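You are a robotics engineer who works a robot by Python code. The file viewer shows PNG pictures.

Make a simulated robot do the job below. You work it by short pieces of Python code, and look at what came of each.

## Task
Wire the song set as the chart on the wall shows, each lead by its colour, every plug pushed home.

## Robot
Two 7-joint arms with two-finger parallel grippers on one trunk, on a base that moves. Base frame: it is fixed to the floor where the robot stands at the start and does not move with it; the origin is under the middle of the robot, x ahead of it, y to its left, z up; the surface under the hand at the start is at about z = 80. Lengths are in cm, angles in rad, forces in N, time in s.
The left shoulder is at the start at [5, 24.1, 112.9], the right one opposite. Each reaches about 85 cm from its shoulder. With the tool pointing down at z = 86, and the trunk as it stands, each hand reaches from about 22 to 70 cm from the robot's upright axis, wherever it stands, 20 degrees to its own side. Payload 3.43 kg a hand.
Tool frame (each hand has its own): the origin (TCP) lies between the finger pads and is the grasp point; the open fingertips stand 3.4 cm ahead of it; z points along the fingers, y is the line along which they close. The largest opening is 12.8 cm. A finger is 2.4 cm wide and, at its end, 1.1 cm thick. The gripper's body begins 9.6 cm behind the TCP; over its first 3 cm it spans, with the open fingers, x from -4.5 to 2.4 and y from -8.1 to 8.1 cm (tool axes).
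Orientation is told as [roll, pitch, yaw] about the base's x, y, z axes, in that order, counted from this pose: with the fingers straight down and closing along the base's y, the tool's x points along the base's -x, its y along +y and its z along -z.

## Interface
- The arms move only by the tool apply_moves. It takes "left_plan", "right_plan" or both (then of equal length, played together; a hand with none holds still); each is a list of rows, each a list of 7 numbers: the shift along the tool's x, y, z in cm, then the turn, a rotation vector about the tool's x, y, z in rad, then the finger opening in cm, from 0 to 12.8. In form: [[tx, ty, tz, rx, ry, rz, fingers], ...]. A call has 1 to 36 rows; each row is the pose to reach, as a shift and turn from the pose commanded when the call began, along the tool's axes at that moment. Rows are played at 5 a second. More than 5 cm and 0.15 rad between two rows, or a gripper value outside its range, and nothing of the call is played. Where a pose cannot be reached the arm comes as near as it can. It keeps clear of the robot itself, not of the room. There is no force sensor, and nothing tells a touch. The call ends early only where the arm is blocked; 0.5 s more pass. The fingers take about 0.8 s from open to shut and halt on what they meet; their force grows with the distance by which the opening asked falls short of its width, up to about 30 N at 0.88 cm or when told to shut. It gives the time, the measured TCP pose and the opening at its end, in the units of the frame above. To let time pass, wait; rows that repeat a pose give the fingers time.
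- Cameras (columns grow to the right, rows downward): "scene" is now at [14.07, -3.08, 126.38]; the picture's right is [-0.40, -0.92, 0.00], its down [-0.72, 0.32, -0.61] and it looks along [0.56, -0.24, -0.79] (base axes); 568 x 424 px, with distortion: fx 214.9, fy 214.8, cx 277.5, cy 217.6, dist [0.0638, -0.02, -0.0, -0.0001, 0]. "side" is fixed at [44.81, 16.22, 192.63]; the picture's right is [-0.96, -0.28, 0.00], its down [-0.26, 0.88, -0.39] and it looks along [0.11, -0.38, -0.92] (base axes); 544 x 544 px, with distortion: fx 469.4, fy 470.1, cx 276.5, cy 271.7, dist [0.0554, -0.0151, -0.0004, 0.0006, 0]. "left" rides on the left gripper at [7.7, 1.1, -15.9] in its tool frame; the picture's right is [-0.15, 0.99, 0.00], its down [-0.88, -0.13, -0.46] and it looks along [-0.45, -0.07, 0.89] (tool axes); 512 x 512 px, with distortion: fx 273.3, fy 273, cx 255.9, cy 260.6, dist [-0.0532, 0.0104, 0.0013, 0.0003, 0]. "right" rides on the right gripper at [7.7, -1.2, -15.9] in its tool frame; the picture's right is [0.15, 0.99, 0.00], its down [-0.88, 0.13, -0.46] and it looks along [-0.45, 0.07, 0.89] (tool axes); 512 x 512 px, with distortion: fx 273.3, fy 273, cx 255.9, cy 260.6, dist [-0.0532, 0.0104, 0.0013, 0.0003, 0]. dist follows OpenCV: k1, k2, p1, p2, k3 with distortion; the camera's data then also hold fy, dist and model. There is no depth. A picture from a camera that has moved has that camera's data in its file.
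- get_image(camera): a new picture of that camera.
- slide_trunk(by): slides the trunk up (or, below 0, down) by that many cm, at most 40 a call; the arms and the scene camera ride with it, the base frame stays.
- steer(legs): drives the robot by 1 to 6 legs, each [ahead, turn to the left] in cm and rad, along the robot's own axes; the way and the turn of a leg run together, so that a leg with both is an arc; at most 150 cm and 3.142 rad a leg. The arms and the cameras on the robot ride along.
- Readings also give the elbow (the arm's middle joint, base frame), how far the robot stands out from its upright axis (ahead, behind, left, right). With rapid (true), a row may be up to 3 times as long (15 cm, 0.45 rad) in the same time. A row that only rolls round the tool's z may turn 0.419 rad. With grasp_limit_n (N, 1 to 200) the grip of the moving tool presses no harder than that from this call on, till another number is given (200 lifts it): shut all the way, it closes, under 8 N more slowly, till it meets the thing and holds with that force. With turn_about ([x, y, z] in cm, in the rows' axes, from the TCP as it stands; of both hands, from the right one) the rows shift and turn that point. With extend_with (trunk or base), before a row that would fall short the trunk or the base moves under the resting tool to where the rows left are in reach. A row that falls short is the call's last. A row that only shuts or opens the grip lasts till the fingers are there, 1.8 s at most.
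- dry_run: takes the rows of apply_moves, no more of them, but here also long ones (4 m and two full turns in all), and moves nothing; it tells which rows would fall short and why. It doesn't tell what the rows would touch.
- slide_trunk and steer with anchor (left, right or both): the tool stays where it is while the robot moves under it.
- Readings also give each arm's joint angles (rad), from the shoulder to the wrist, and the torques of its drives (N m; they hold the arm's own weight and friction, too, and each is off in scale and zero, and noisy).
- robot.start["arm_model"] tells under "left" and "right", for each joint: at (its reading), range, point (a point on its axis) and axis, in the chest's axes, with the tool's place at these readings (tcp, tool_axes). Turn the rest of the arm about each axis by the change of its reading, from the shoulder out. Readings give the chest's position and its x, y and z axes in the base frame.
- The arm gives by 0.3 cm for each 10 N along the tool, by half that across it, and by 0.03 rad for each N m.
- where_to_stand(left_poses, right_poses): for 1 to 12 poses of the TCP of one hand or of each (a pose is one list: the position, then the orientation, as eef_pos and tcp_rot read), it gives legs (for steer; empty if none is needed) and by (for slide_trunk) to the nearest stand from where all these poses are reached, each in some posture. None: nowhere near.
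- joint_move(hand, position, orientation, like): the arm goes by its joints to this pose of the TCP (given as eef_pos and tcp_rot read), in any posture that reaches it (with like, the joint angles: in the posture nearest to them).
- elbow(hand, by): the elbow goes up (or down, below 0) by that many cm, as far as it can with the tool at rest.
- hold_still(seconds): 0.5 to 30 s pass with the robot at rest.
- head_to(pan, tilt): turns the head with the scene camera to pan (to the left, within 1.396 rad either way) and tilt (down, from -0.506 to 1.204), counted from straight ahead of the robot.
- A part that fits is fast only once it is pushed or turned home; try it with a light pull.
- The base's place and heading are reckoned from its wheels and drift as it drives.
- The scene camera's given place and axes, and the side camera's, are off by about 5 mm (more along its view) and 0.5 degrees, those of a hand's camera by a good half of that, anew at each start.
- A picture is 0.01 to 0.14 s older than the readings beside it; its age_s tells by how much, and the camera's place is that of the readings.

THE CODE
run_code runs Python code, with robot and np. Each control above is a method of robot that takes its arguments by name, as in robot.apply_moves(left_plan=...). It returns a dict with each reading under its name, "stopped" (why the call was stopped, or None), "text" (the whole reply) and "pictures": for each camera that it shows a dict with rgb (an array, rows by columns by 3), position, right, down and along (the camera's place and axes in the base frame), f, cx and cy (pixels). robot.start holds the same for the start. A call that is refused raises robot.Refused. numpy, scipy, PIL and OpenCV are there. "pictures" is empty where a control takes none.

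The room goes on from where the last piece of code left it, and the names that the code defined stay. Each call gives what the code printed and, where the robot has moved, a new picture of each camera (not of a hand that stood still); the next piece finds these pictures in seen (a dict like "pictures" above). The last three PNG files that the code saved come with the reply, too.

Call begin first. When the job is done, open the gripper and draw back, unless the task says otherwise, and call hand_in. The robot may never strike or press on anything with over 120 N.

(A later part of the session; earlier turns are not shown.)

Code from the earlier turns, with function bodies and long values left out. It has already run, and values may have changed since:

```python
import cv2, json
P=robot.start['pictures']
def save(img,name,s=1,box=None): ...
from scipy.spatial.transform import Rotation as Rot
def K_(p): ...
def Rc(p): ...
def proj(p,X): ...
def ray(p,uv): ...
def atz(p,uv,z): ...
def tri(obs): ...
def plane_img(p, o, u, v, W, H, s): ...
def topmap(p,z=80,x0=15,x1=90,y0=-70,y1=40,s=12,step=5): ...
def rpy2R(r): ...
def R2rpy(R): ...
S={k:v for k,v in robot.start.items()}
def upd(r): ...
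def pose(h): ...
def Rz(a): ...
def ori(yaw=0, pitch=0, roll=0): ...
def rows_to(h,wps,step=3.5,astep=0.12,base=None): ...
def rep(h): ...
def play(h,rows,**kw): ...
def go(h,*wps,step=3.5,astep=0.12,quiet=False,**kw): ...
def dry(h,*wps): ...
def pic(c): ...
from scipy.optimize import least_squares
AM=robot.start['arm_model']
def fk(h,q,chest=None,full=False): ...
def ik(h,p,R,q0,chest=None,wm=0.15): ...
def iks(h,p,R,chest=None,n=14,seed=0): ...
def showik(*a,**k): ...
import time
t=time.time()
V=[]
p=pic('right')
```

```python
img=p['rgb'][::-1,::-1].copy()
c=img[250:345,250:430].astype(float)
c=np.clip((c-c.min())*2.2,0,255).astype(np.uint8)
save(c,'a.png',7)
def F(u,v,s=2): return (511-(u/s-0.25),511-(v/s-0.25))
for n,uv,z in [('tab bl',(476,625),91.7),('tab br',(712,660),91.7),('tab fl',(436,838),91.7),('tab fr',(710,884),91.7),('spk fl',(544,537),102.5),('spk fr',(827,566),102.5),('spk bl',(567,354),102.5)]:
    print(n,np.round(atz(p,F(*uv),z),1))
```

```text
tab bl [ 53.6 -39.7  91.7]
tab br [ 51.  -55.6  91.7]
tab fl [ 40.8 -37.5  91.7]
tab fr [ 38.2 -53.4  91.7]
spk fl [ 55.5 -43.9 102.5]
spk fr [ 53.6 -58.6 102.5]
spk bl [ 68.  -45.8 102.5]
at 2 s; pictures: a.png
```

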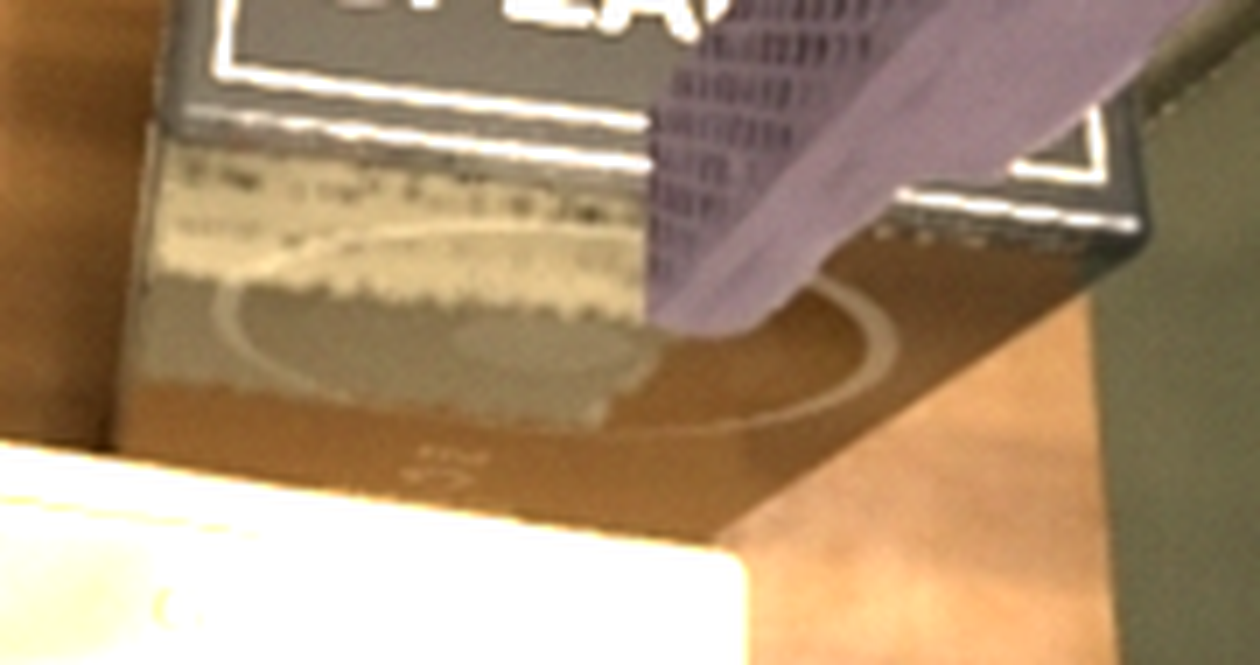

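```python
save(P['right']['rgb'],'a.png',3,(240,0,512,200))
save(P['left']['rgb'],'b.png',3,(60,0,512,200))
print('knee R',tri([(P['right'],(343,99)),(P['left'],(178,94))]))
print('knee L',tri([(P['right'],(420,114)),(P['left'],(271,79))]))
print('table fl',tri([(P['scene'],(64,336)),(P['left'],(405,153))]))
r=robot.head_to(pan=-1.0,tilt=0.6);upd(r)
```

```text
knee R (array([ 19.14780377, -12.63106729,  45.5814318 ]), [array([-0.1,  0.3]), array([-0.1, -0.3])])
knee L (array([19.10487137, 11.84536348, 44.13537565]), [array([-0.3,  0.8]), array([-0.1, -1. ])])
table fl (array([36.86517637, 29.54828502, 80.84678529]), [array([-1.9,  1.2]), array([-1.6,  1. ])])
at 3 s; pictures: scene, side, a.png, b.png
```

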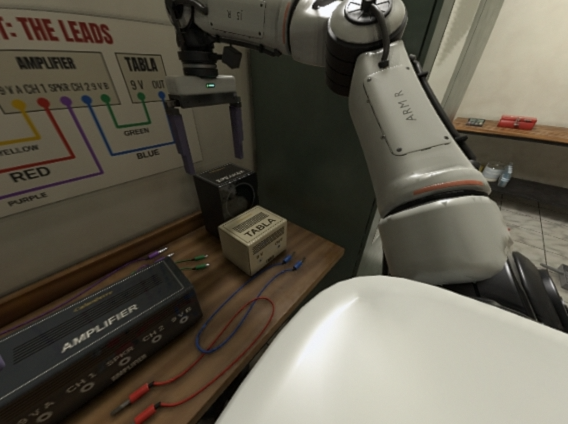

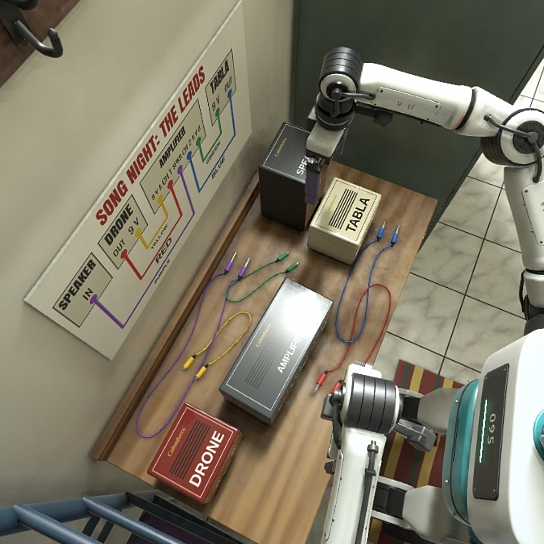

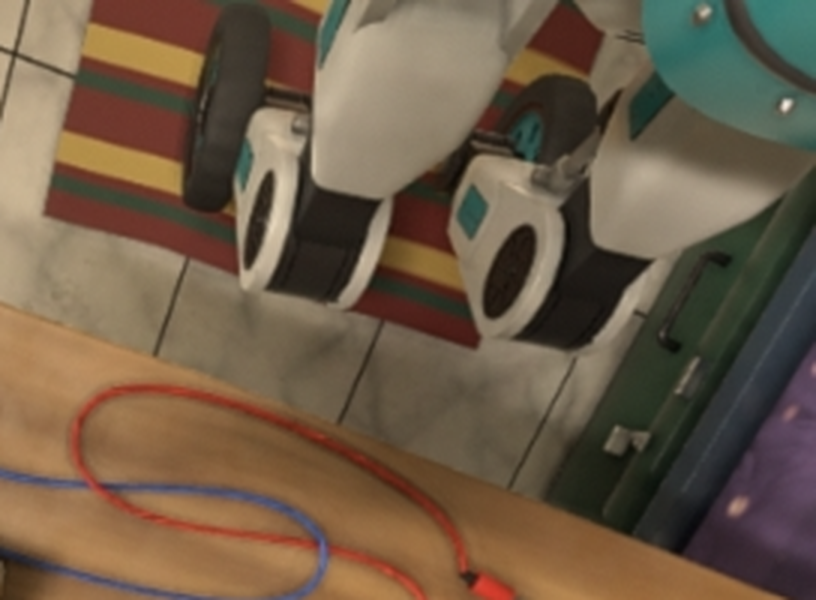

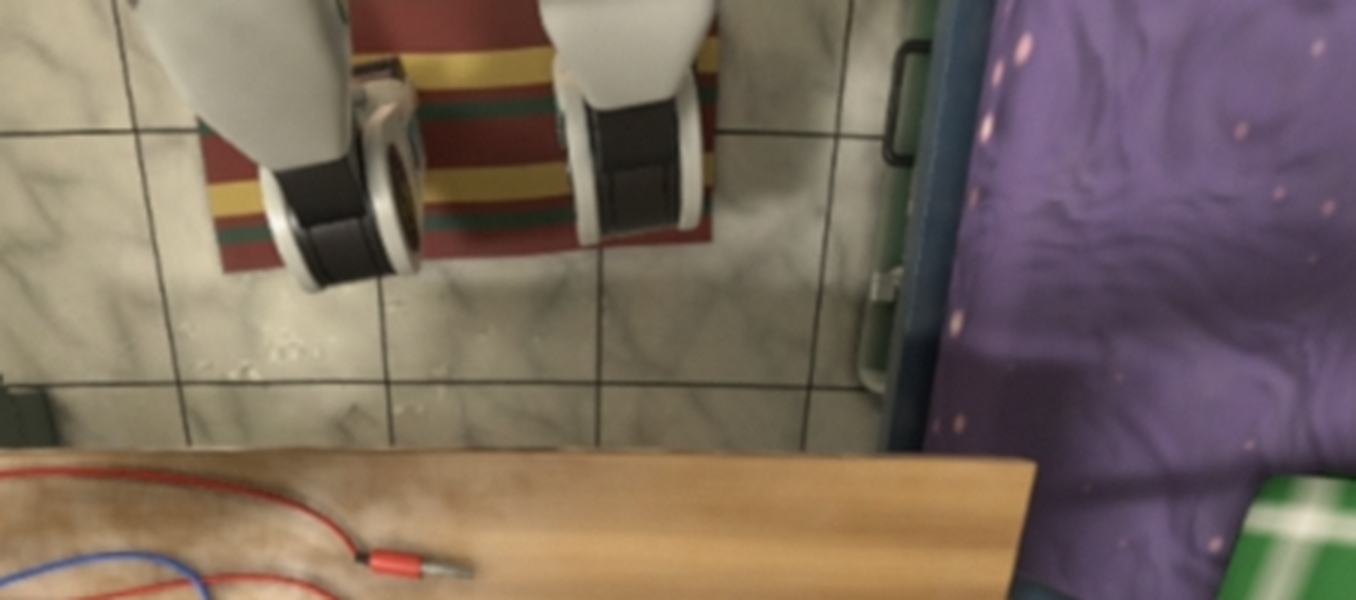

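```python
r=upd(robot.head_to(pan=0.9,tilt=0.5));pa=pic('scene');save(pa['rgb'],'a.png',2)
r=upd(robot.head_to(pan=0.15,tilt=0.15));pb=pic('scene');save(pb['rgb'],'b.png',2)
r=upd(robot.head_to(pan=0.5,tilt=0.9))
```

```text
at 8 s; pictures: scene, side, a.png, b.png
```

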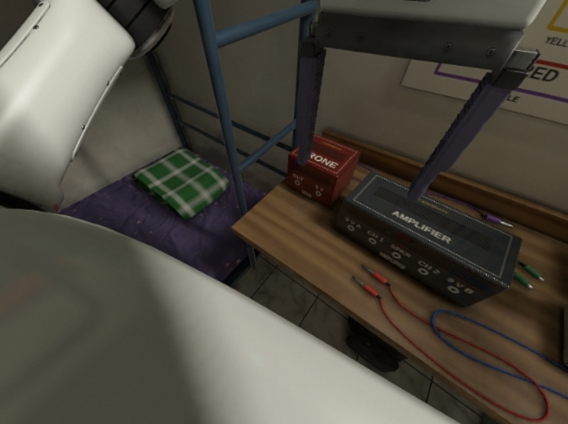

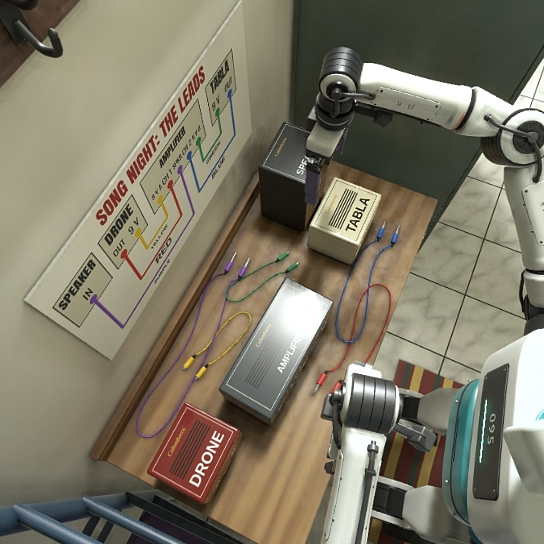

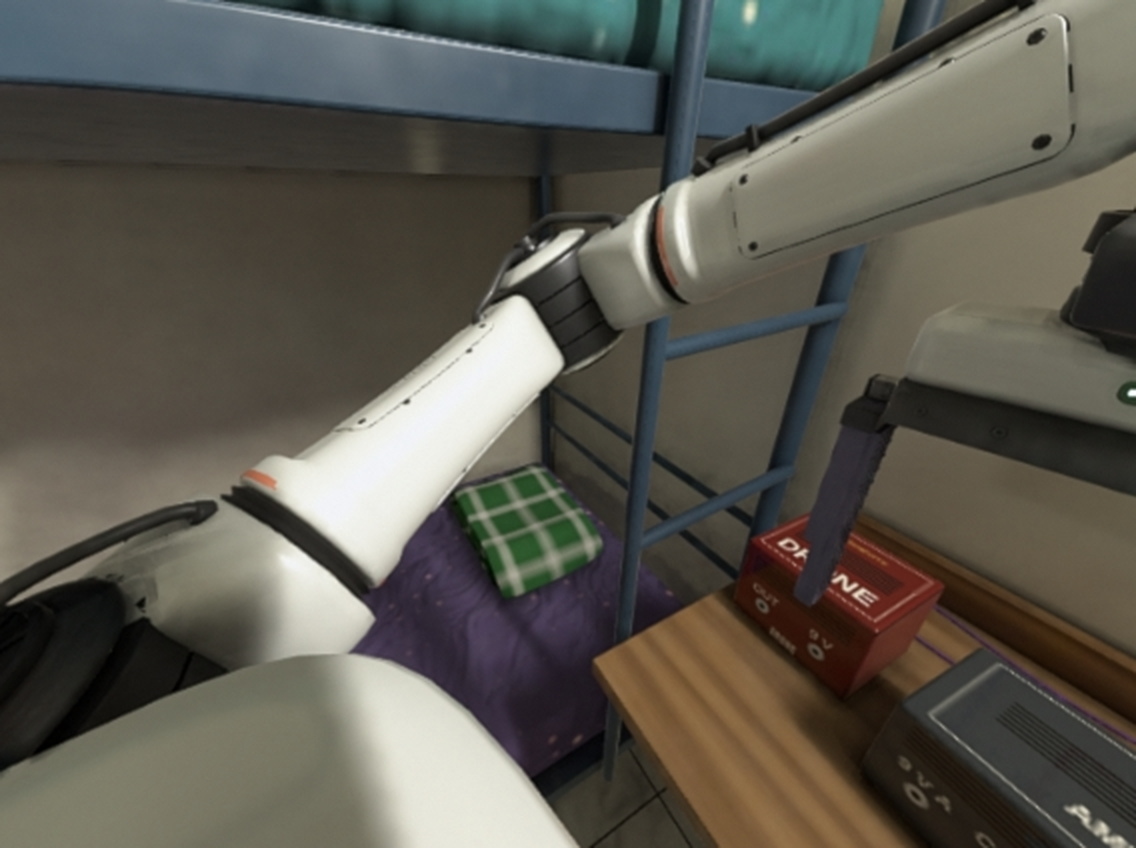

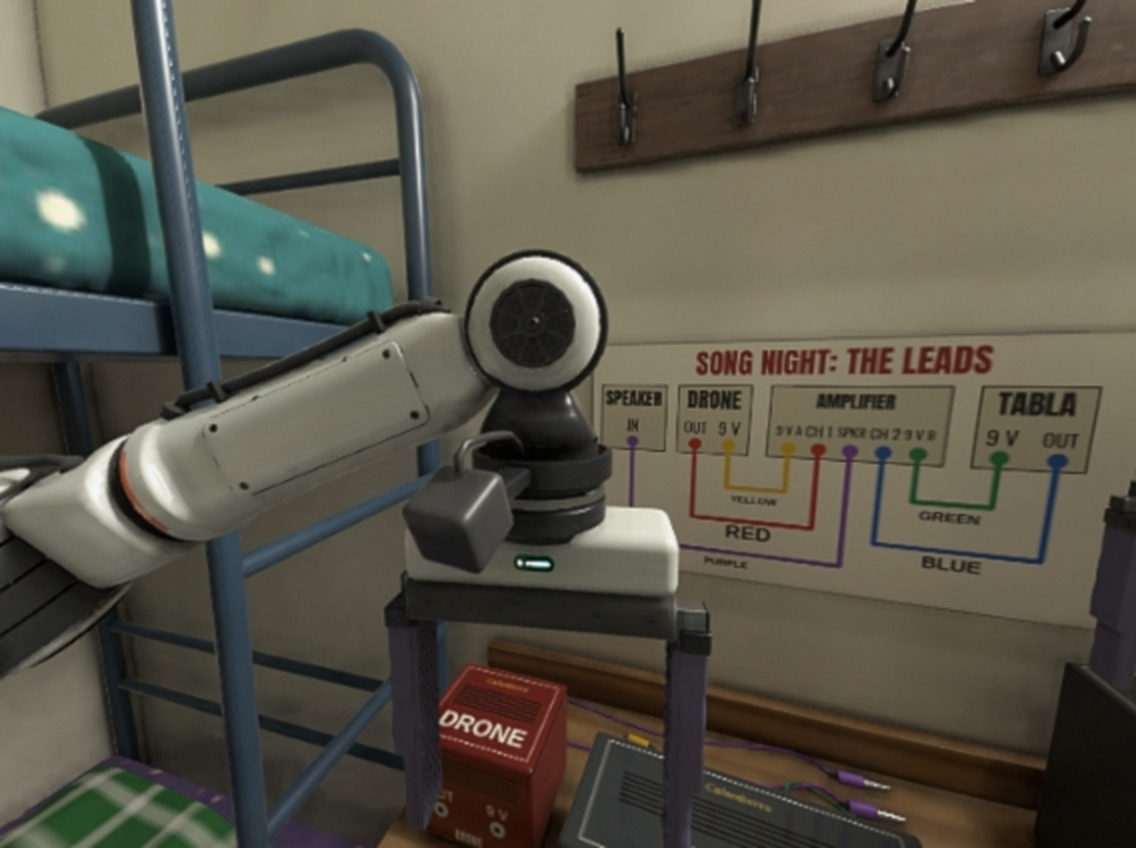

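```python
print('pole foot',atz(pa,(305,389),0))
print('rung/pole', tri([(pa,(327,177)),(pb,(113,290))]))
print('rung far', tri([(pa,(420,155)),(pb,(212,243))]))
print('rung low', tri([(pa,(317,271)),(P['scene'],(0,268))]))
# cabinet foot on the floor
for uv in [(345,340),(400,300)]: print(atz(P['scene'],uv,0))
print('cab corner side',atz(P['side'],(418,255),0),atz(P['side'],(544,68),0))
print('cab corner right',atz(P['right'],(170,75),0),atz(P['right'],(25,0),0))
print('cab corner left',atz(P['left'],(77,128),0),atz(P['left'],(0,126),0),atz(P['left'],(79,148),0))
print('wall',tri([(pb,(316,220)),(P['side'],(93,299))]),tri([(pb,(528.5,231)),(P['side'],(230,93))]))
```

```text
pole foot [59.06712261 43.18649413  0.        ]
rung/pole (array([ 47.12495541,  34.21301406, 115.87942684]), [array([0.5, 1.2]), array([-1. , -1.2])])
rung far (array([ 66.73916924,  25.8984126 , 118.85626084]), [array([0.2, 0.6]), array([-0.3, -0.4])])
rung low (array([50.97556976, 36.81580613, 87.35938933]), [array([ 1.1, -1. ]), array([0.2, 2.3])])
[ 18.03609137 -42.23017598   0.        ]
[ 2.25639439e+01 -8.20020553e+01  1.42108547e-14]
cab corner side [  8.73335775 -88.75492809   0.        ] [ -36.29450124 -215.8887448     0.        ]
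cab corner right [ 15.73827957 -74.80052218   0.        ] [  -2.67254143 -131.83939609    0.        ]
cab corner left [ 1.88122819e+01 -7.01588675e+01  1.42108547e-14] [ 1.20368151e+01 -1.04108953e+02  1.42108547e-14] [ 26.67597495 -72.65208527   0.        ]
wall (array([ 79.28470319,  -0.20178837, 123.24235631]), [array([-0.7,  0.1]), array([ 0.4, -1.2])]) (array([ 71.90875423, -45.31736254, 123.199637  ]), [array([ 0.8, -0.2]), array([-0.4,  0.5])])
at 8 s; pictures: none, as the robot has not moved
```

```python
print('waist front',atz(P['side'],(443,460),88),atz(P['side'],(443,460),95), tri([(P['side'],(446,481)),(P['right'],(501,35))]))
def rotax(a,t):
    K=np.array([[0,-a[2],a[1]],[a[2],0,-a[0]],[-a[1],a[0],0]]);return np.eye(3)+np.sin(t)*K+(1-np.cos(t))*K@K
AMn={h:dict(a=np.array([np.array(a)/np.linalg.norm(a) for a in AM[h]['axis']]),p=np.array(AM[h]['point']),at=np.array(AM[h]['at']),tcp=np.array(AM[h]['tcp']),T=np.array(AM[h]['tool_axes']).T,lo=np.array(AM[h]['range'])[:,0],hi=np.array(AM[h]['range'])[:,1]) for h in AM}
def fkc(h,q):
    m=AMn[h];R=np.eye(3);t=np.zeros(3);pts=np.zeros((7,3));ax=np.zeros((7,3))
    for i in range(7):
        pts[i]=R@m['p'][i]+t;ax[i]=R@m['a'][i]
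        Ri=rotax(m['a'][i],q[i]-m['at'][i]);t=R@(m['p'][i]-Ri@m['p'][i])+t;R=R@Ri
    return R@m['tcp']+t,R@m['T'],pts,ax
def ikc(h,p,R,q0,it=60):
    m=AMn[h];lo,hi=m['lo'],m['hi'];mid=(lo+hi)/2;hw=(hi-lo)/2;q=np.clip(np.array(q0,float),lo,hi)
    for k in range(it):
        pp,RR,pts,ax=fkc(h,q)
        e=np.r_[p-pp,30*cv2.Rodrigues(R@RR.T)[0].ravel()]
        J=np.r_[np.cross(ax,pp-pts).T,30*ax.T]
        Ji=J.T@np.linalg.inv(J@J.T+(4 if k<it-10 else .1)*np.eye(6))
        dq=Ji@e
        if k<it-10: dq+=(np.eye(7)-np.linalg.pinv(J)@J)@(-0.25*((q-mid)/hw)**3)
        dq*=min(1,0.4/max(1e-9,np.abs(dq).max()));q=np.clip(q+dq,lo,hi)
    pp,RR,pts,ax=fkc(h,q)
    return q,np.linalg.norm(np.r_[p-pp,30*cv2.Rodrigues(R@RR.T)[0].ravel()]),np.min(np.minimum(q-lo,hi-q)),pts
def iks(h,p,R,stand=None,n=10,seed=0):
    if stand is None: cp=np.array(S['chest position']);CA=np.array(S['chest axes']).T
    else: cp=np.array(stand[:3]);CA=Rz(np.radians(stand[3]))
    rng=np.random.default_rng(seed);m=AMn[h];out=[]
    for k in range(n):
        q0=np.array(S[h+'_joint angles']) if k==0 else rng.uniform(m['lo'],m['hi'])
        q,e,mg,pts=ikc(h,CA.T@(np.array(p,float)-cp),CA.T@R,q0)
        if e<0.1 and not any(np.abs(q-o[0]).max()<0.3 for o in out): out.append((q,mg,CA@pts[3]+cp))
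    return sorted(out,key=lambda o:-o[1])
tests=[('left','yel',[73,-1.5,83.5],ori(65,-10)),('left','yel2',[69,0,83.5],ori(65,-10)),('left','red',[38,-4,83.5],ori(70,-10)),('left','droneOUT',[55,22,87],ori(-11,-10)),('left','ampA',[46,1,87],ori(-12,-10)),
('right','pur',[71,-28,83.5],ori(-97,-25)),('right','grn',[58,-35,83.5],ori(-130,-10)),('right','blue',[31,-48,83.5],ori(-97,-10)),('right','tablaOUT',[36,-49,87],ori(-9,-10)),('right','spk',[50,-51,87],ori(-9,-25)),('right','ampSPKR',[43,-8,87],ori(-12,-10))]
t=time.time()
for st in ([9.3,-11.6,113,-9],[9.3,-11.6,121,-9]):
    print(st)
    for h,n,p,R in tests:
        o=iks(h,p,R,st,n=8)
        print(' ',n,[(np.round(q,1).tolist(),round(m,2),np.round(e).tolist()) for q,m,e in o[:2]])
print(time.time()-t)
```

```text
waist front [12.96667915  3.84182415 88.        ] [15.09707431  4.66995404 95.        ] (array([ 7.09312372,  6.31080759, 73.2493013 ]), [array([0.7, 0.2]), array([-0.5,  1. ])])
[9.3, -11.6, 113, -9]
  yel [([1.5, 0.3, -1.7, 0.9, -1.7, 1.5, -1.2], np.float64(0.54), [49.0, 14.0, 112.0]), ([1.3, 0.3, -1.3, 0.9, 1.1, -1.6, 1.9], np.float64(0.36), [48.0, 14.0, 107.0])]
  yel2 [([1.6, 0.5, -1.8, 1.2, -1.7, 1.5, -1.0], np.float64(0.54), [48.0, 19.0, 112.0]), ([1.4, 0.5, -1.4, 1.2, 1.2, -1.6, 2.1], np.float64(0.36), [48.0, 19.0, 107.0])]
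  red [([1.7, 0.5, -1.9, 2.3, -1.7, 1.5, 0.1], np.float64(0.17), [48.0, 19.0, 115.0])]
  droneOUT [([0.9, 1.5, -1.0, 2.1, 1.4, -1.4, 0.5], np.float64(0.46), [27.0, 41.0, 111.0]), ([0.8, 1.5, -0.8, 2.1, -1.7, 1.4, -2.6], np.float64(0.39), [27.0, 41.0, 111.0])]
  ampA [([1.4, 0.9, -1.5, 2.4, 1.3, -1.6, 1.4], np.float64(0.12), [41.0, 32.0, 110.0]), ([1.5, 0.9, -1.6, 2.4, -1.8, 1.5, -1.7], np.float64(0.12), [41.0, 32.0, 112.0])]
  pur []
  grn []
  blue [([0.9, 1.4, -1.2, 2.5, -1.9, 1.7, -0.5], np.float64(0.02), [12.0, -67.0, 109.0]), ([1.5, 1.4, -1.8, 2.5, -1.9, 1.6, -0.5], np.float64(0.02), [13.0, -67.0, 112.0])]
  tablaOUT [([0.5, 1.5, -0.6, 2.4, -1.8, 1.4, -2.2], np.float64(0.08), [9.0, -67.0, 111.0]), ([-0.3, 2.0, 0.0, 2.4, -1.7, 1.0, -2.1], np.float64(0.08), [11.0, -65.0, 124.0])]
  spk [([1.1, 1.3, -1.2, 2.1, -2.1, 1.3, -2.3], np.float64(0.37), [15.0, -67.0, 109.0]), ([-0.7, 2.2, 0.3, 2.1, -1.9, 0.7, -2.0], np.float64(0.35), [20.0, -62.0, 127.0])]
  ampSPKR [([1.8, -0.1, -1.8, 1.8, -1.6, 1.3, -1.2], np.float64(0.3), [41.0, -36.0, 119.0])]
[9.3, -11.6, 121, -9]
  yel [([1.4, 0.3, -1.7, 0.8, -1.7, 1.4, -1.2], np.float64(0.65), [48.0, 13.0, 115.0]), ([1.2, 0.2, -1.2, 0.8, 0.9, -1.5, 1.8], np.float64(0.47), [47.0, 12.0, 110.0])]
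  yel2 [([1.4, 0.4, -1.7, 1.1, -1.8, 1.4, -1.1], np.float64(0.64), [48.0, 18.0, 115.0]), ([1.1, 0.4, -1.3, 1.1, 1.0, -1.6, 2.0], np.float64(0.43), [46.0, 18.0, 109.0])]
  red [([1.4, 0.4, -2.0, 2.2, -2.0, 1.5, 0.1], np.float64(0.28), [48.0, 19.0, 116.0])]
  droneOUT [([0.7, 1.4, -1.0, 2.0, 1.3, -1.2, 0.6], np.float64(0.52), [28.0, 41.0, 117.0]), ([0.7, 1.4, -0.9, 2.0, -1.9, 1.2, -2.6], np.float64(0.41), [28.0, 41.0, 117.0])]
  ampA [([1.1, 0.9, -1.4, 2.3, 1.0, -1.5, 1.3], np.float64(0.19), [39.0, 32.0, 111.0]), ([1.2, 0.9, -1.7, 2.3, -2.1, 1.4, -1.7], np.float64(0.19), [41.0, 32.0, 114.0])]
  pur []
  grn []
  blue [([0.7, 1.3, -1.2, 2.4, -2.2, 1.5, -0.5], np.float64(0.14), [13.0, -66.0, 114.0]), ([1.3, 1.3, -1.9, 2.4, -2.1, 1.4, -0.4], np.float64(0.14), [15.0, -67.0, 117.0])]
  tablaOUT [([0.4, 1.4, -0.8, 2.4, -2.1, 1.3, -2.2], np.float64(0.15), [9.0, -67.0, 117.0]), ([-0.7, 2.1, 0.1, 2.4, -2.0, 0.8, -1.9], np.float64(0.15), [17.0, -65.0, 131.0])]
  spk [([0.9, 1.2, -1.2, 2.1, -2.3, 1.1, -2.2], np.float64(0.45), [16.0, -66.0, 114.0]), ([-1.0, 2.2, 0.3, 2.1, -2.2, 0.6, -1.7], np.float64(0.16), [24.0, -62.0, 130.0])]
  ampSPKR [([1.5, -0.1, -1.9, 1.8, -1.8, 1.3, -1.2], np.float64(0.29), [41.0, -36.0, 119.0])]
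7.264019727706909
at 8 s; pictures: none, as the robot has not moved
```

```python
print(dry('right',([38,-27,112],ori(-15,0))))
r=go('right',([45,-33,113],ori(-12,0)),([38,-25,110],ori(-15,0)))
r=upd(robot.slide_trunk(by=7));rep('left');rep('right');print(S['stands out'],S['chest position'],S['robot x, y, heading'])
r=upd(robot.head_to(pan=0,tilt=0.85))
```

```text
every row is in reach
right pos [ 38.43 -25.07 109.78] rpy [ -0.34   0.   -15.13] w 12.82 q [-0.39  2.4   0.74  1.88 -0.81  1.51 -2.13] elb [15.22, -44.05, 134.08] t 10.4
left pos [ 36.96   5.44 118.28] rpy [-0.06  0.    0.11] w 12.81 q [ 1.89  0.34 -1.22  1.7   1.96 -1.96  1.5 ] elb [33.19, 32.44, 129.44] t 11.8
right pos [ 38.29 -25.07 116.8 ] rpy [ -0.11   0.4  -15.24] w 12.82 q [-0.39  2.39  0.75  1.87 -0.81  1.52 -2.13] elb [15.34, -44.28, 141.03] t 11.8
[43.3, 28.0, 39.0, 51.8] [-0.03, 0.05, 119.67] [0.09, -0.14, -0.001]
at 13 s; pictures: scene, right, left, side
```

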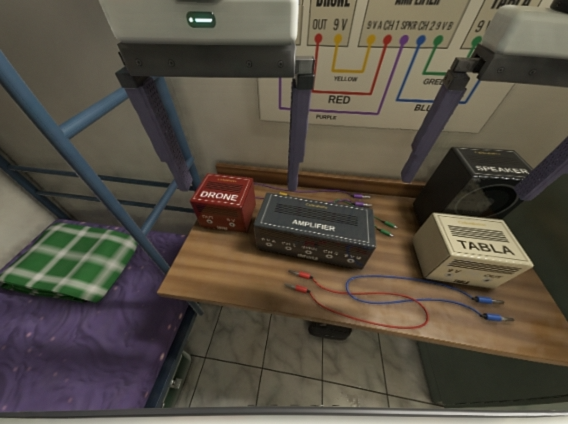

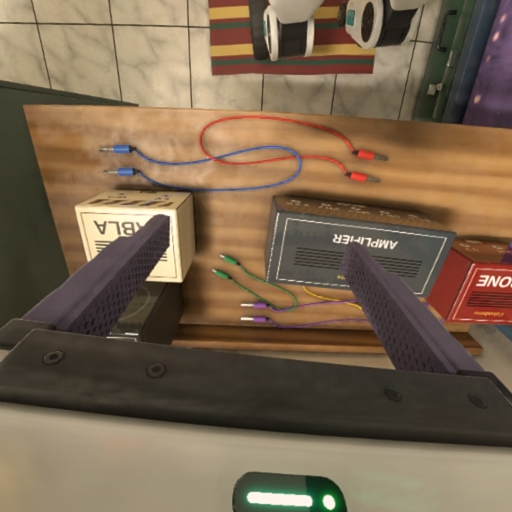

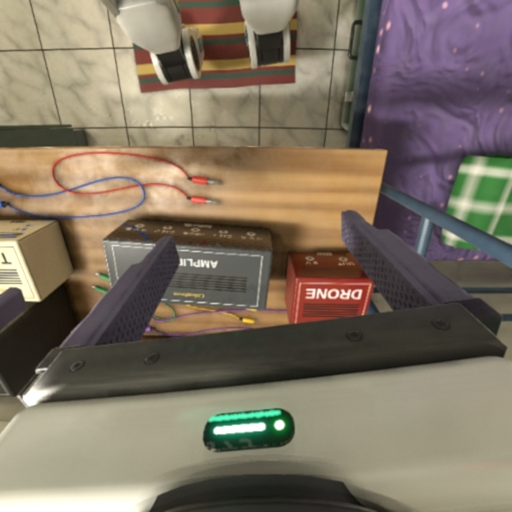

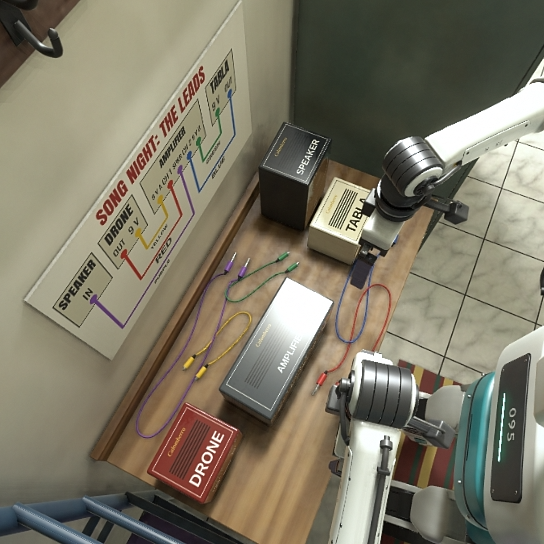

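```python
r=upd(robot.steer(legs=[[-12,0],[0,-0.58],[18,0],[0,0.42]]))
print(r['text'])
```

```text
clock: 18.4
left_eef_pos: [40.32, -10.69, 118.38]
left_tcp_rot: [-0.001, 0.0, -0.158]
left_gripper_width: 12.81
left_joint angles: [1.892, 0.339, -1.216, 1.703, 1.962, -1.963, 1.501]
left_joint torques: [11.69, -0.7, 4.7, -0.45, 0.14, -0.19, -0.01]
left_elbow: [41.07, 16.98, 129.85]
right_eef_pos: [36.89, -41.06, 116.9]
right_tcp_rot: [-0.003, 0.005, -0.425]
right_gripper_width: 12.82
right_joint angles: [-0.394, 2.389, 0.749, 1.868, -0.806, 1.522, -2.135]
right_joint torques: [9.3, 4.31, 4.86, -3.9, -0.02, -0.01, -0.03]
right_elbow: [11.1, -56.16, 140.73]
trunk travel left (down, up): [-36.8, 3.3]
robot x, y, heading: [3.09, -10.57, -0.161]
stands out: [43.3, 28.0, 38.9, 51.8]
chest position: [3.02, -10.07, 119.76]
chest axes: [[0.9872, -0.1593, 0.0001], [0.1593, 0.9872, 0.0005], [-0.0002, -0.0005, 1.0]]
head pan, tilt: [0.002, 0.848]
at 18 s; pictures: scene, right, left, side
```

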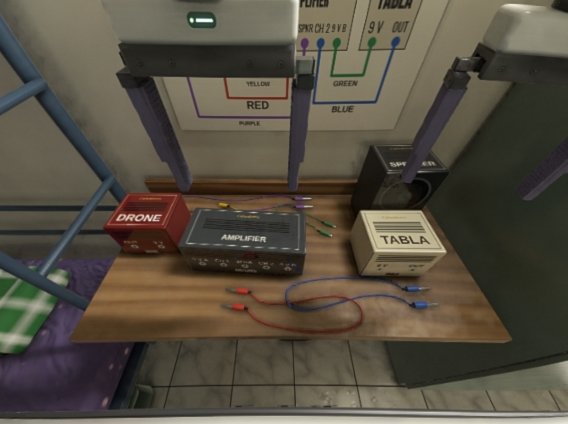

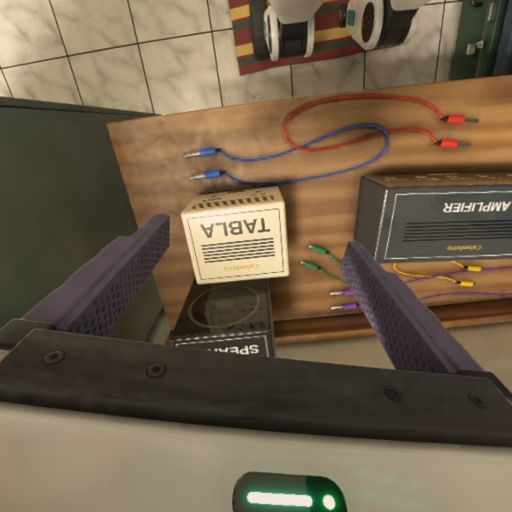

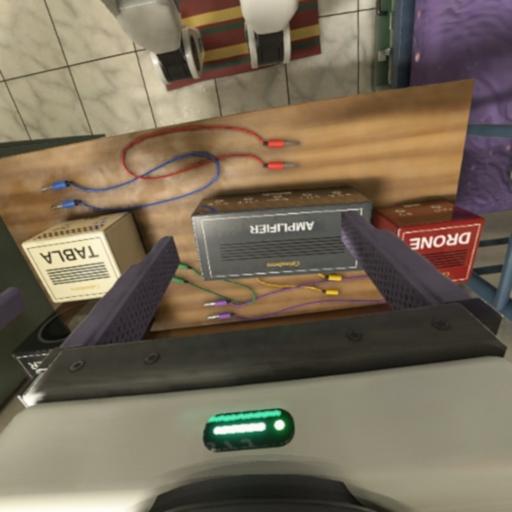

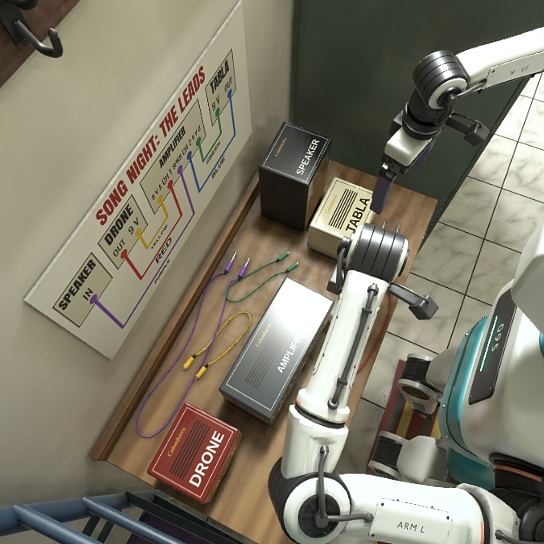

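```python
C={}
def sync(h=None):
    for k in ([h] if h else ['left','right']): C[k]=pose(k)
sync()
def go(h,*wps,step=3.5,astep=0.12,quiet=False,check=True,hold=2,**kw):
    rows=rows_to(h,wps,step,astep,base=C[h]);rows+= [rows[-1]]*hold
    if check:
        t=robot.dry_run(**{h+'_plan':rows_to(h,wps,8,0.3,base=C[h])[:36]})['text']
        if 'every row is in reach' not in t: print('DRY:',t);return None
    r=play(h,rows,**kw)
    if r.get('stopped'): sync(h)
    else:
        p0,Ra=C[h];C[h]=(p0+Ra@np.array(rows[-1][:3]),Ra@Rot.from_rotvec(rows[-1][3:6]).as_matrix())
    if not quiet: rep(h)
    return r
def snap(c):
    r=upd(robot.get_image(camera=c));p=r['pictures'][c]
    if c in('left','right'): p['tcp']=pose(c);p['hand']=c
    return p
VL=[snap('left')];VR=[snap('right')]
for p_,R_ in [([44,2,104],ori(-9,-10)),([46,12,99],ori(-9,-22)),([50,17,95],ori(-9,-30)),([43,3,97],ori(-9,-28))]:
    r=go('left',(p_,R_))
    if r: VL.append(snap('left'))
def mont(ps,name,s=1,cols=2,box=None):
    ims=[np.ascontiguousarray(p['rgb'][::-1,::-1]) for p in ps]
    box=box or (0,150,512,512)
    ims=[i[box[1]:box[3],box[0]:box[2]] for i in ims]
    while len(ims)%cols: ims.append(ims[0]*0)
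    save(np.vstack([np.hstack(ims[i:i+cols]) for i in range(0,len(ims),cols)]),name,s)
mont(VL[1:],'a.png',1.4)
print(C['left'][0],np.degrees(R2rpy(C['left'][1])))
```

```text
left pos [ 44.1    2.03 104.02] rpy [-0.29 -9.8  -9.11] w 12.81 q [ 1.79  0.89 -1.54  2.21  1.64 -1.6   1.32] elb [35.74, 32.46, 124.41] t 20.2
left pos [45.81 12.22 99.  ] rpy [ -0.17 -22.12  -8.94] w 12.81 q [ 1.65  1.36 -1.61  2.42  1.28 -1.4   1.09] elb [25.16, 41.21, 120.19] t 21.6
left pos [49.87 17.15 94.86] rpy [ -0.17 -29.85  -9.05] w 12.81 q [ 1.51  1.52 -1.68  2.34  1.02 -1.12  0.96] elb [20.32, 42.85, 119.19] t 22.6
DRY: left hand would fall short: row 2 (row 2: joint 4 at its end (1 is at the shoulder); short by 4.1 cm and 0.0 rad; the last pose is in reach with the trunk moved by -10.0 cm; with extend_with the robot looks for a place from which the rows are in reach)
[50. 17. 95.] [  0. -30.  -9.]
at 23 s; pictures: scene, left, side, a.png
```

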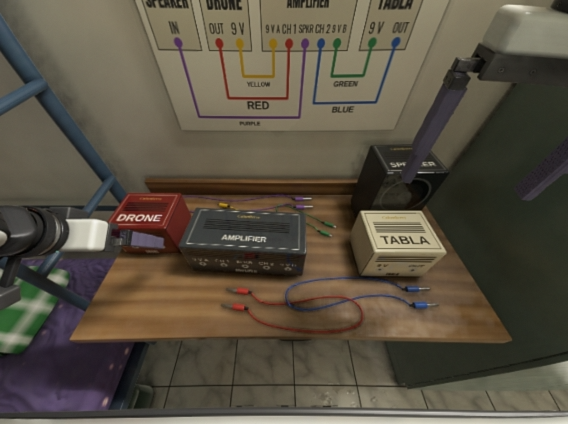

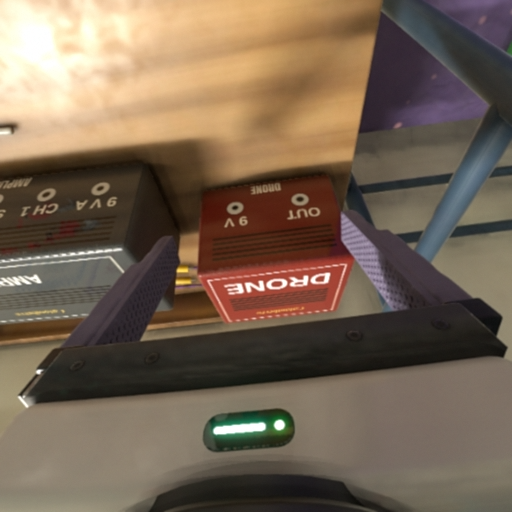

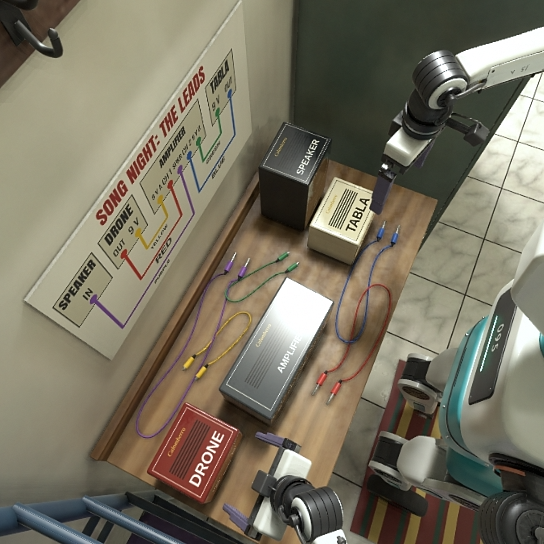

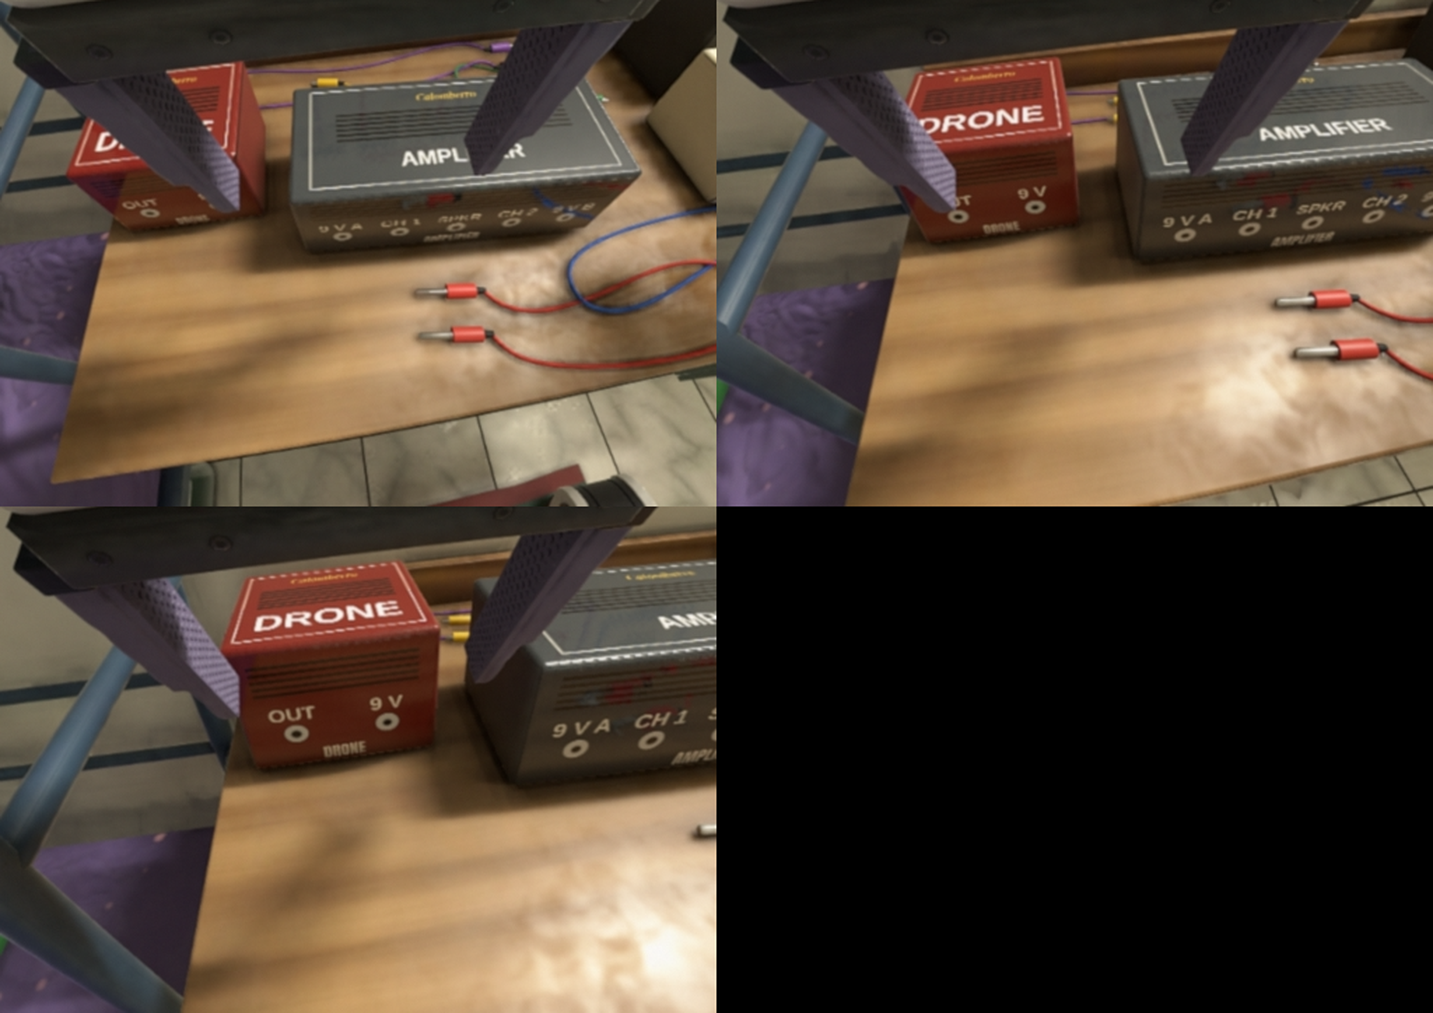

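```python
for p_,R_ in [([47,10,99],ori(30,-15)),([46,3,100],ori(70,-10)),([50,3,101],ori(20,-5,-12)),([47,0,100],ori(-50,-15)),([45,-5,99],ori(-12,-18,10)),([41,0,97],ori(-12,-10)),([40.5,0,90],ori(-12,-12))]:
    r=go('left',(p_,R_))
    if r: VL.append(snap('left'))
mont(VL[4:],'a.png',1,cols=3)
```

```text
left pos [46.98 10.18 98.98] rpy [  0.   -15.07  29.91] w 12.81 q [ 1.68  1.05 -1.61  2.23  1.39 -1.65  1.85] elb [32.91, 35.61, 121.53] t 24.5
left pos [ 46.13   3.25 100.04] rpy [-6.000e-02 -9.800e+00  7.007e+01] w 12.81 q [ 1.69  0.76 -1.59  2.02  1.6  -1.74  2.64] elb [38.62, 28.66, 122.51] t 26.3
left pos [ 50.03   3.13 100.85] rpy [-12.26  -4.93  20.05] w 12.81 q [ 1.6   0.98 -1.47  2.04  1.56 -1.46  1.56] elb [34.56, 34.39, 120.56] t 28.4
left pos [4.699e+01 7.000e-02 9.997e+01] rpy [ -0.11 -15.13 -49.96] w 12.81 q [ 1.57  0.95 -1.47  2.16  1.5  -1.42  0.49] elb [34.92, 33.55, 120.06] t 31.2
left pos [45.05 -4.86 99.08] rpy [  9.85 -18.11 -11.69] w 12.81 q [ 1.64  0.53 -1.59  2.15  1.31 -1.72  1.58] elb [41.32, 22.35, 121.52] t 33.1
left pos [40.95  0.15 96.91] rpy [ -0.29  -9.97 -12.09] w 12.81 q [ 1.55  0.85 -1.52  2.33  1.41 -1.57  1.42] elb [37.08, 31.13, 119.06] t 34.1
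left pos [40.35  0.23 90.01] rpy [  0.   -12.03 -12.09] w 12.81 q [ 1.42  0.84 -1.69  2.35  1.13 -1.46  1.49] elb [37.02, 30.72, 116.22] t 35.2
at 35 s; pictures: scene, left, side, a.png
```

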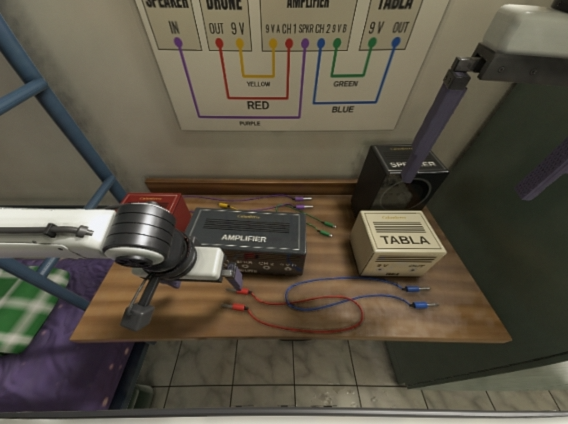

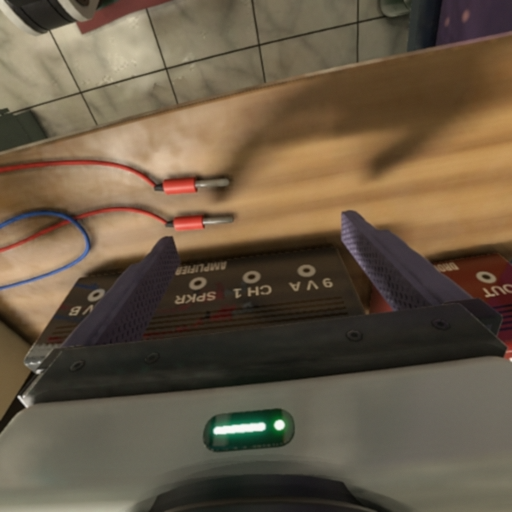

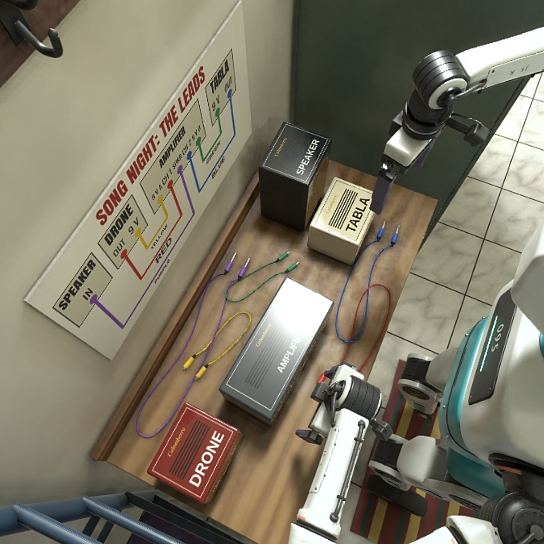

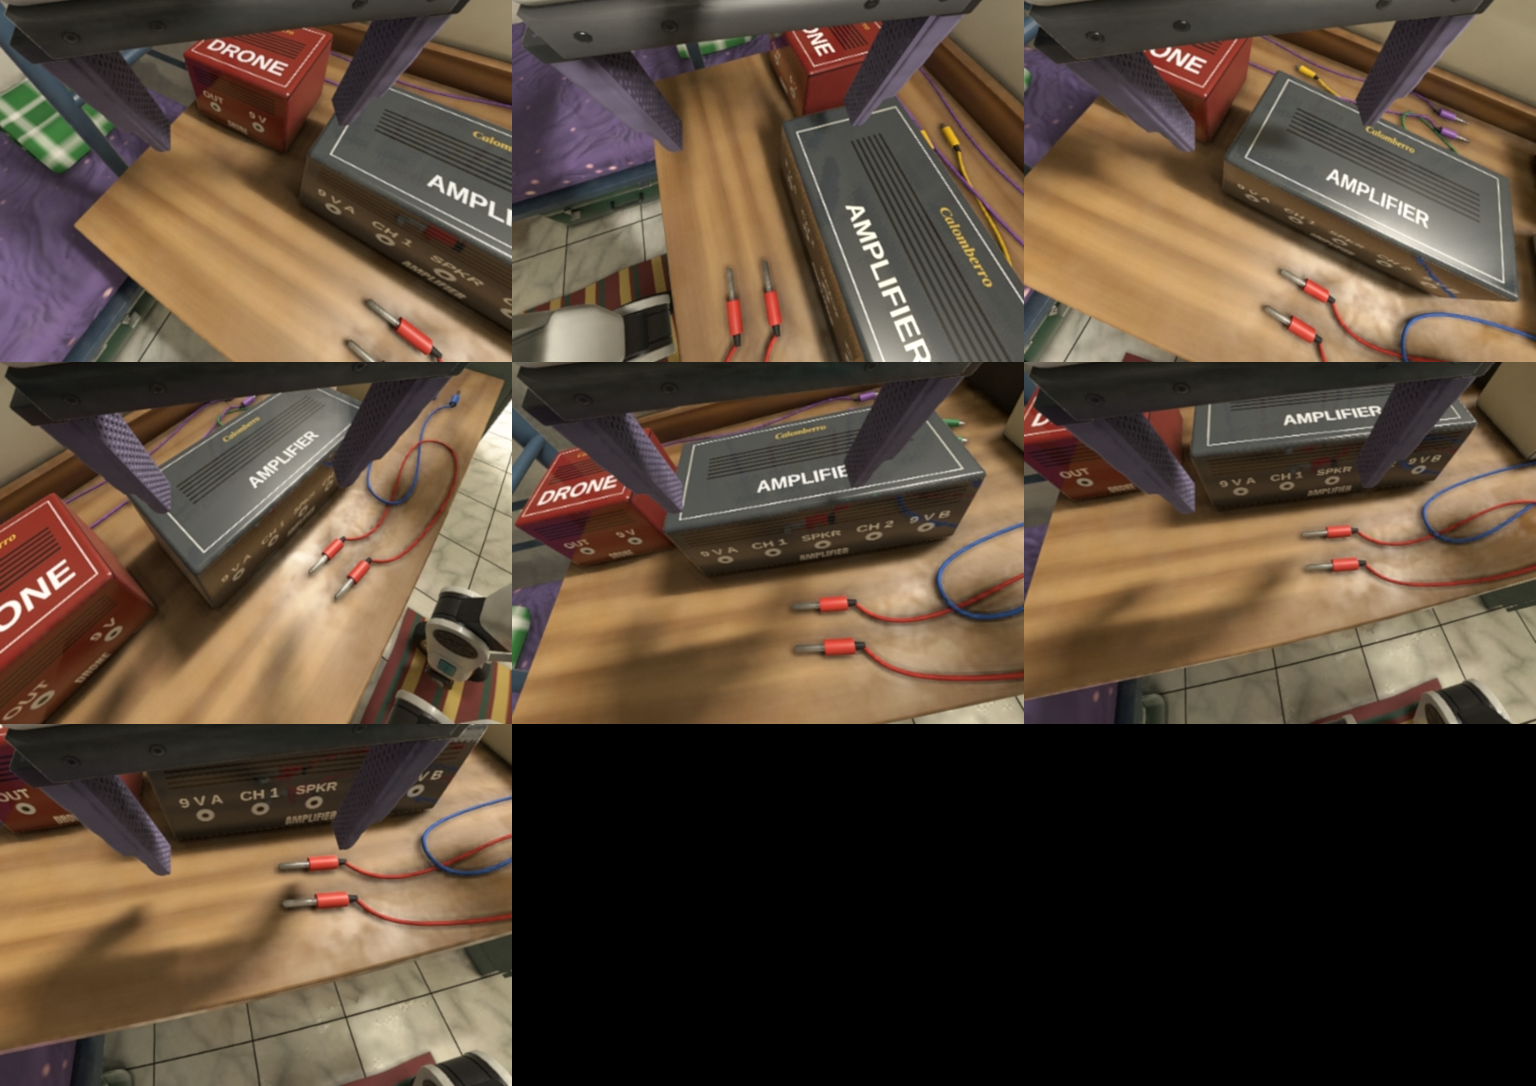

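```python
r=go('left',([40,2,100],ori(-12,-10)),([48,18,102],ori(-9,-5)))
for p_,R_ in [([40,-35,104],ori(-15,-8)),([36,-45,98],ori(-9,-10)),([33,-46,91],ori(-9,-8)),([36,-42,99],ori(-60,-10)),([36,-40,100],ori(-95,-10)),([45,-28,101],ori(-40,-10,10)),([44,-20,99],ori(10,-20)),([41,-12,96],ori(-12,-22)),([39,-14,90],ori(-12,-15))]:
    r=go('right',(p_,R_))
    if r: VR.append(snap('right'))
mont(VR[1:],'a.png',1,cols=3)
```

```text
left pos [ 48.22  18.01 101.79] rpy [ 0.11 -4.87 -9.11] w 12.81 q [ 1.61  1.31 -1.43  2.05  1.6  -1.66  0.74] elb [26.3, 40.34, 120.57] t 37.7
right pos [ 40.03 -34.87 104.09] rpy [  0.11  -7.73 -14.9 ] w 12.82 q [-0.74  2.44  0.88  2.11 -1.21  1.17 -1.89] elb [18.94, -56.16, 136.76] t 39.1
right pos [ 36.02 -44.78  97.89] rpy [  0.   -10.08  -8.77] w 12.82 q [-0.69  2.03  0.63  2.27 -1.53  1.16 -2.14] elb [10.2, -63.27, 130.13] t 40.5
right pos [ 33.03 -45.73  91.09] rpy [ 0.   -8.25 -8.77] w 12.82 q [-0.84  1.96  0.52  2.32 -1.76  1.06 -2.08] elb [10.22, -64.11, 127.34] t 41.5
right pos [ 36.14 -41.84  99.01] rpy [ -0.29  -9.8  -60.16] w 12.82 q [-0.76  2.28  0.74  2.24 -1.42  1.23 -1.1 ] elb [16.23, -59.46, 133.9] t 43.7
right pos [ 36.04 -39.88 100.08] rpy [ -0.29 -10.08 -95.23] w 12.82 q [-0.78  2.43  0.76  2.15 -1.26  1.26 -0.51] elb [18.99, -56.41, 136.09] t 45.4
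right pos [ 45.11 -27.96 101.15] rpy [  9.97  -9.74 -39.94] w 12.82 q [-1.05  2.56  1.12  2.01 -1.45  1.15 -1.26] elb [25.19, -53.56, 131.98] t 47.9
DRY: right hand would fall short: row 1, 2, 3 (row 1: joint 1, 2 at its end (1 is at the shoulder); short by 1.3 cm and 0.122 rad; another posture of the arm reaches the last pose; with extend_with the robot looks for a place from which the rows are in reach)
DRY: right hand would fall short: row 1, 2, 3 (row 1: joint 1, 2 at its end (1 is at the shoulder); short by 4.5 cm and 0.14 rad; another posture of the arm reaches the last pose; with extend_with the robot looks for a place from which the rows are in reach)
DRY: right hand would fall short: row 1, 2, 3 (row 1: joint 1, 2 at its end (1 is at the shoulder); short by 4.8 cm and 0.122 rad; another posture of the arm reaches the last pose; with extend_with the robot looks for a place from which the rows are in reach)
at 48 s; pictures: scene, right, left, side, a.png
```

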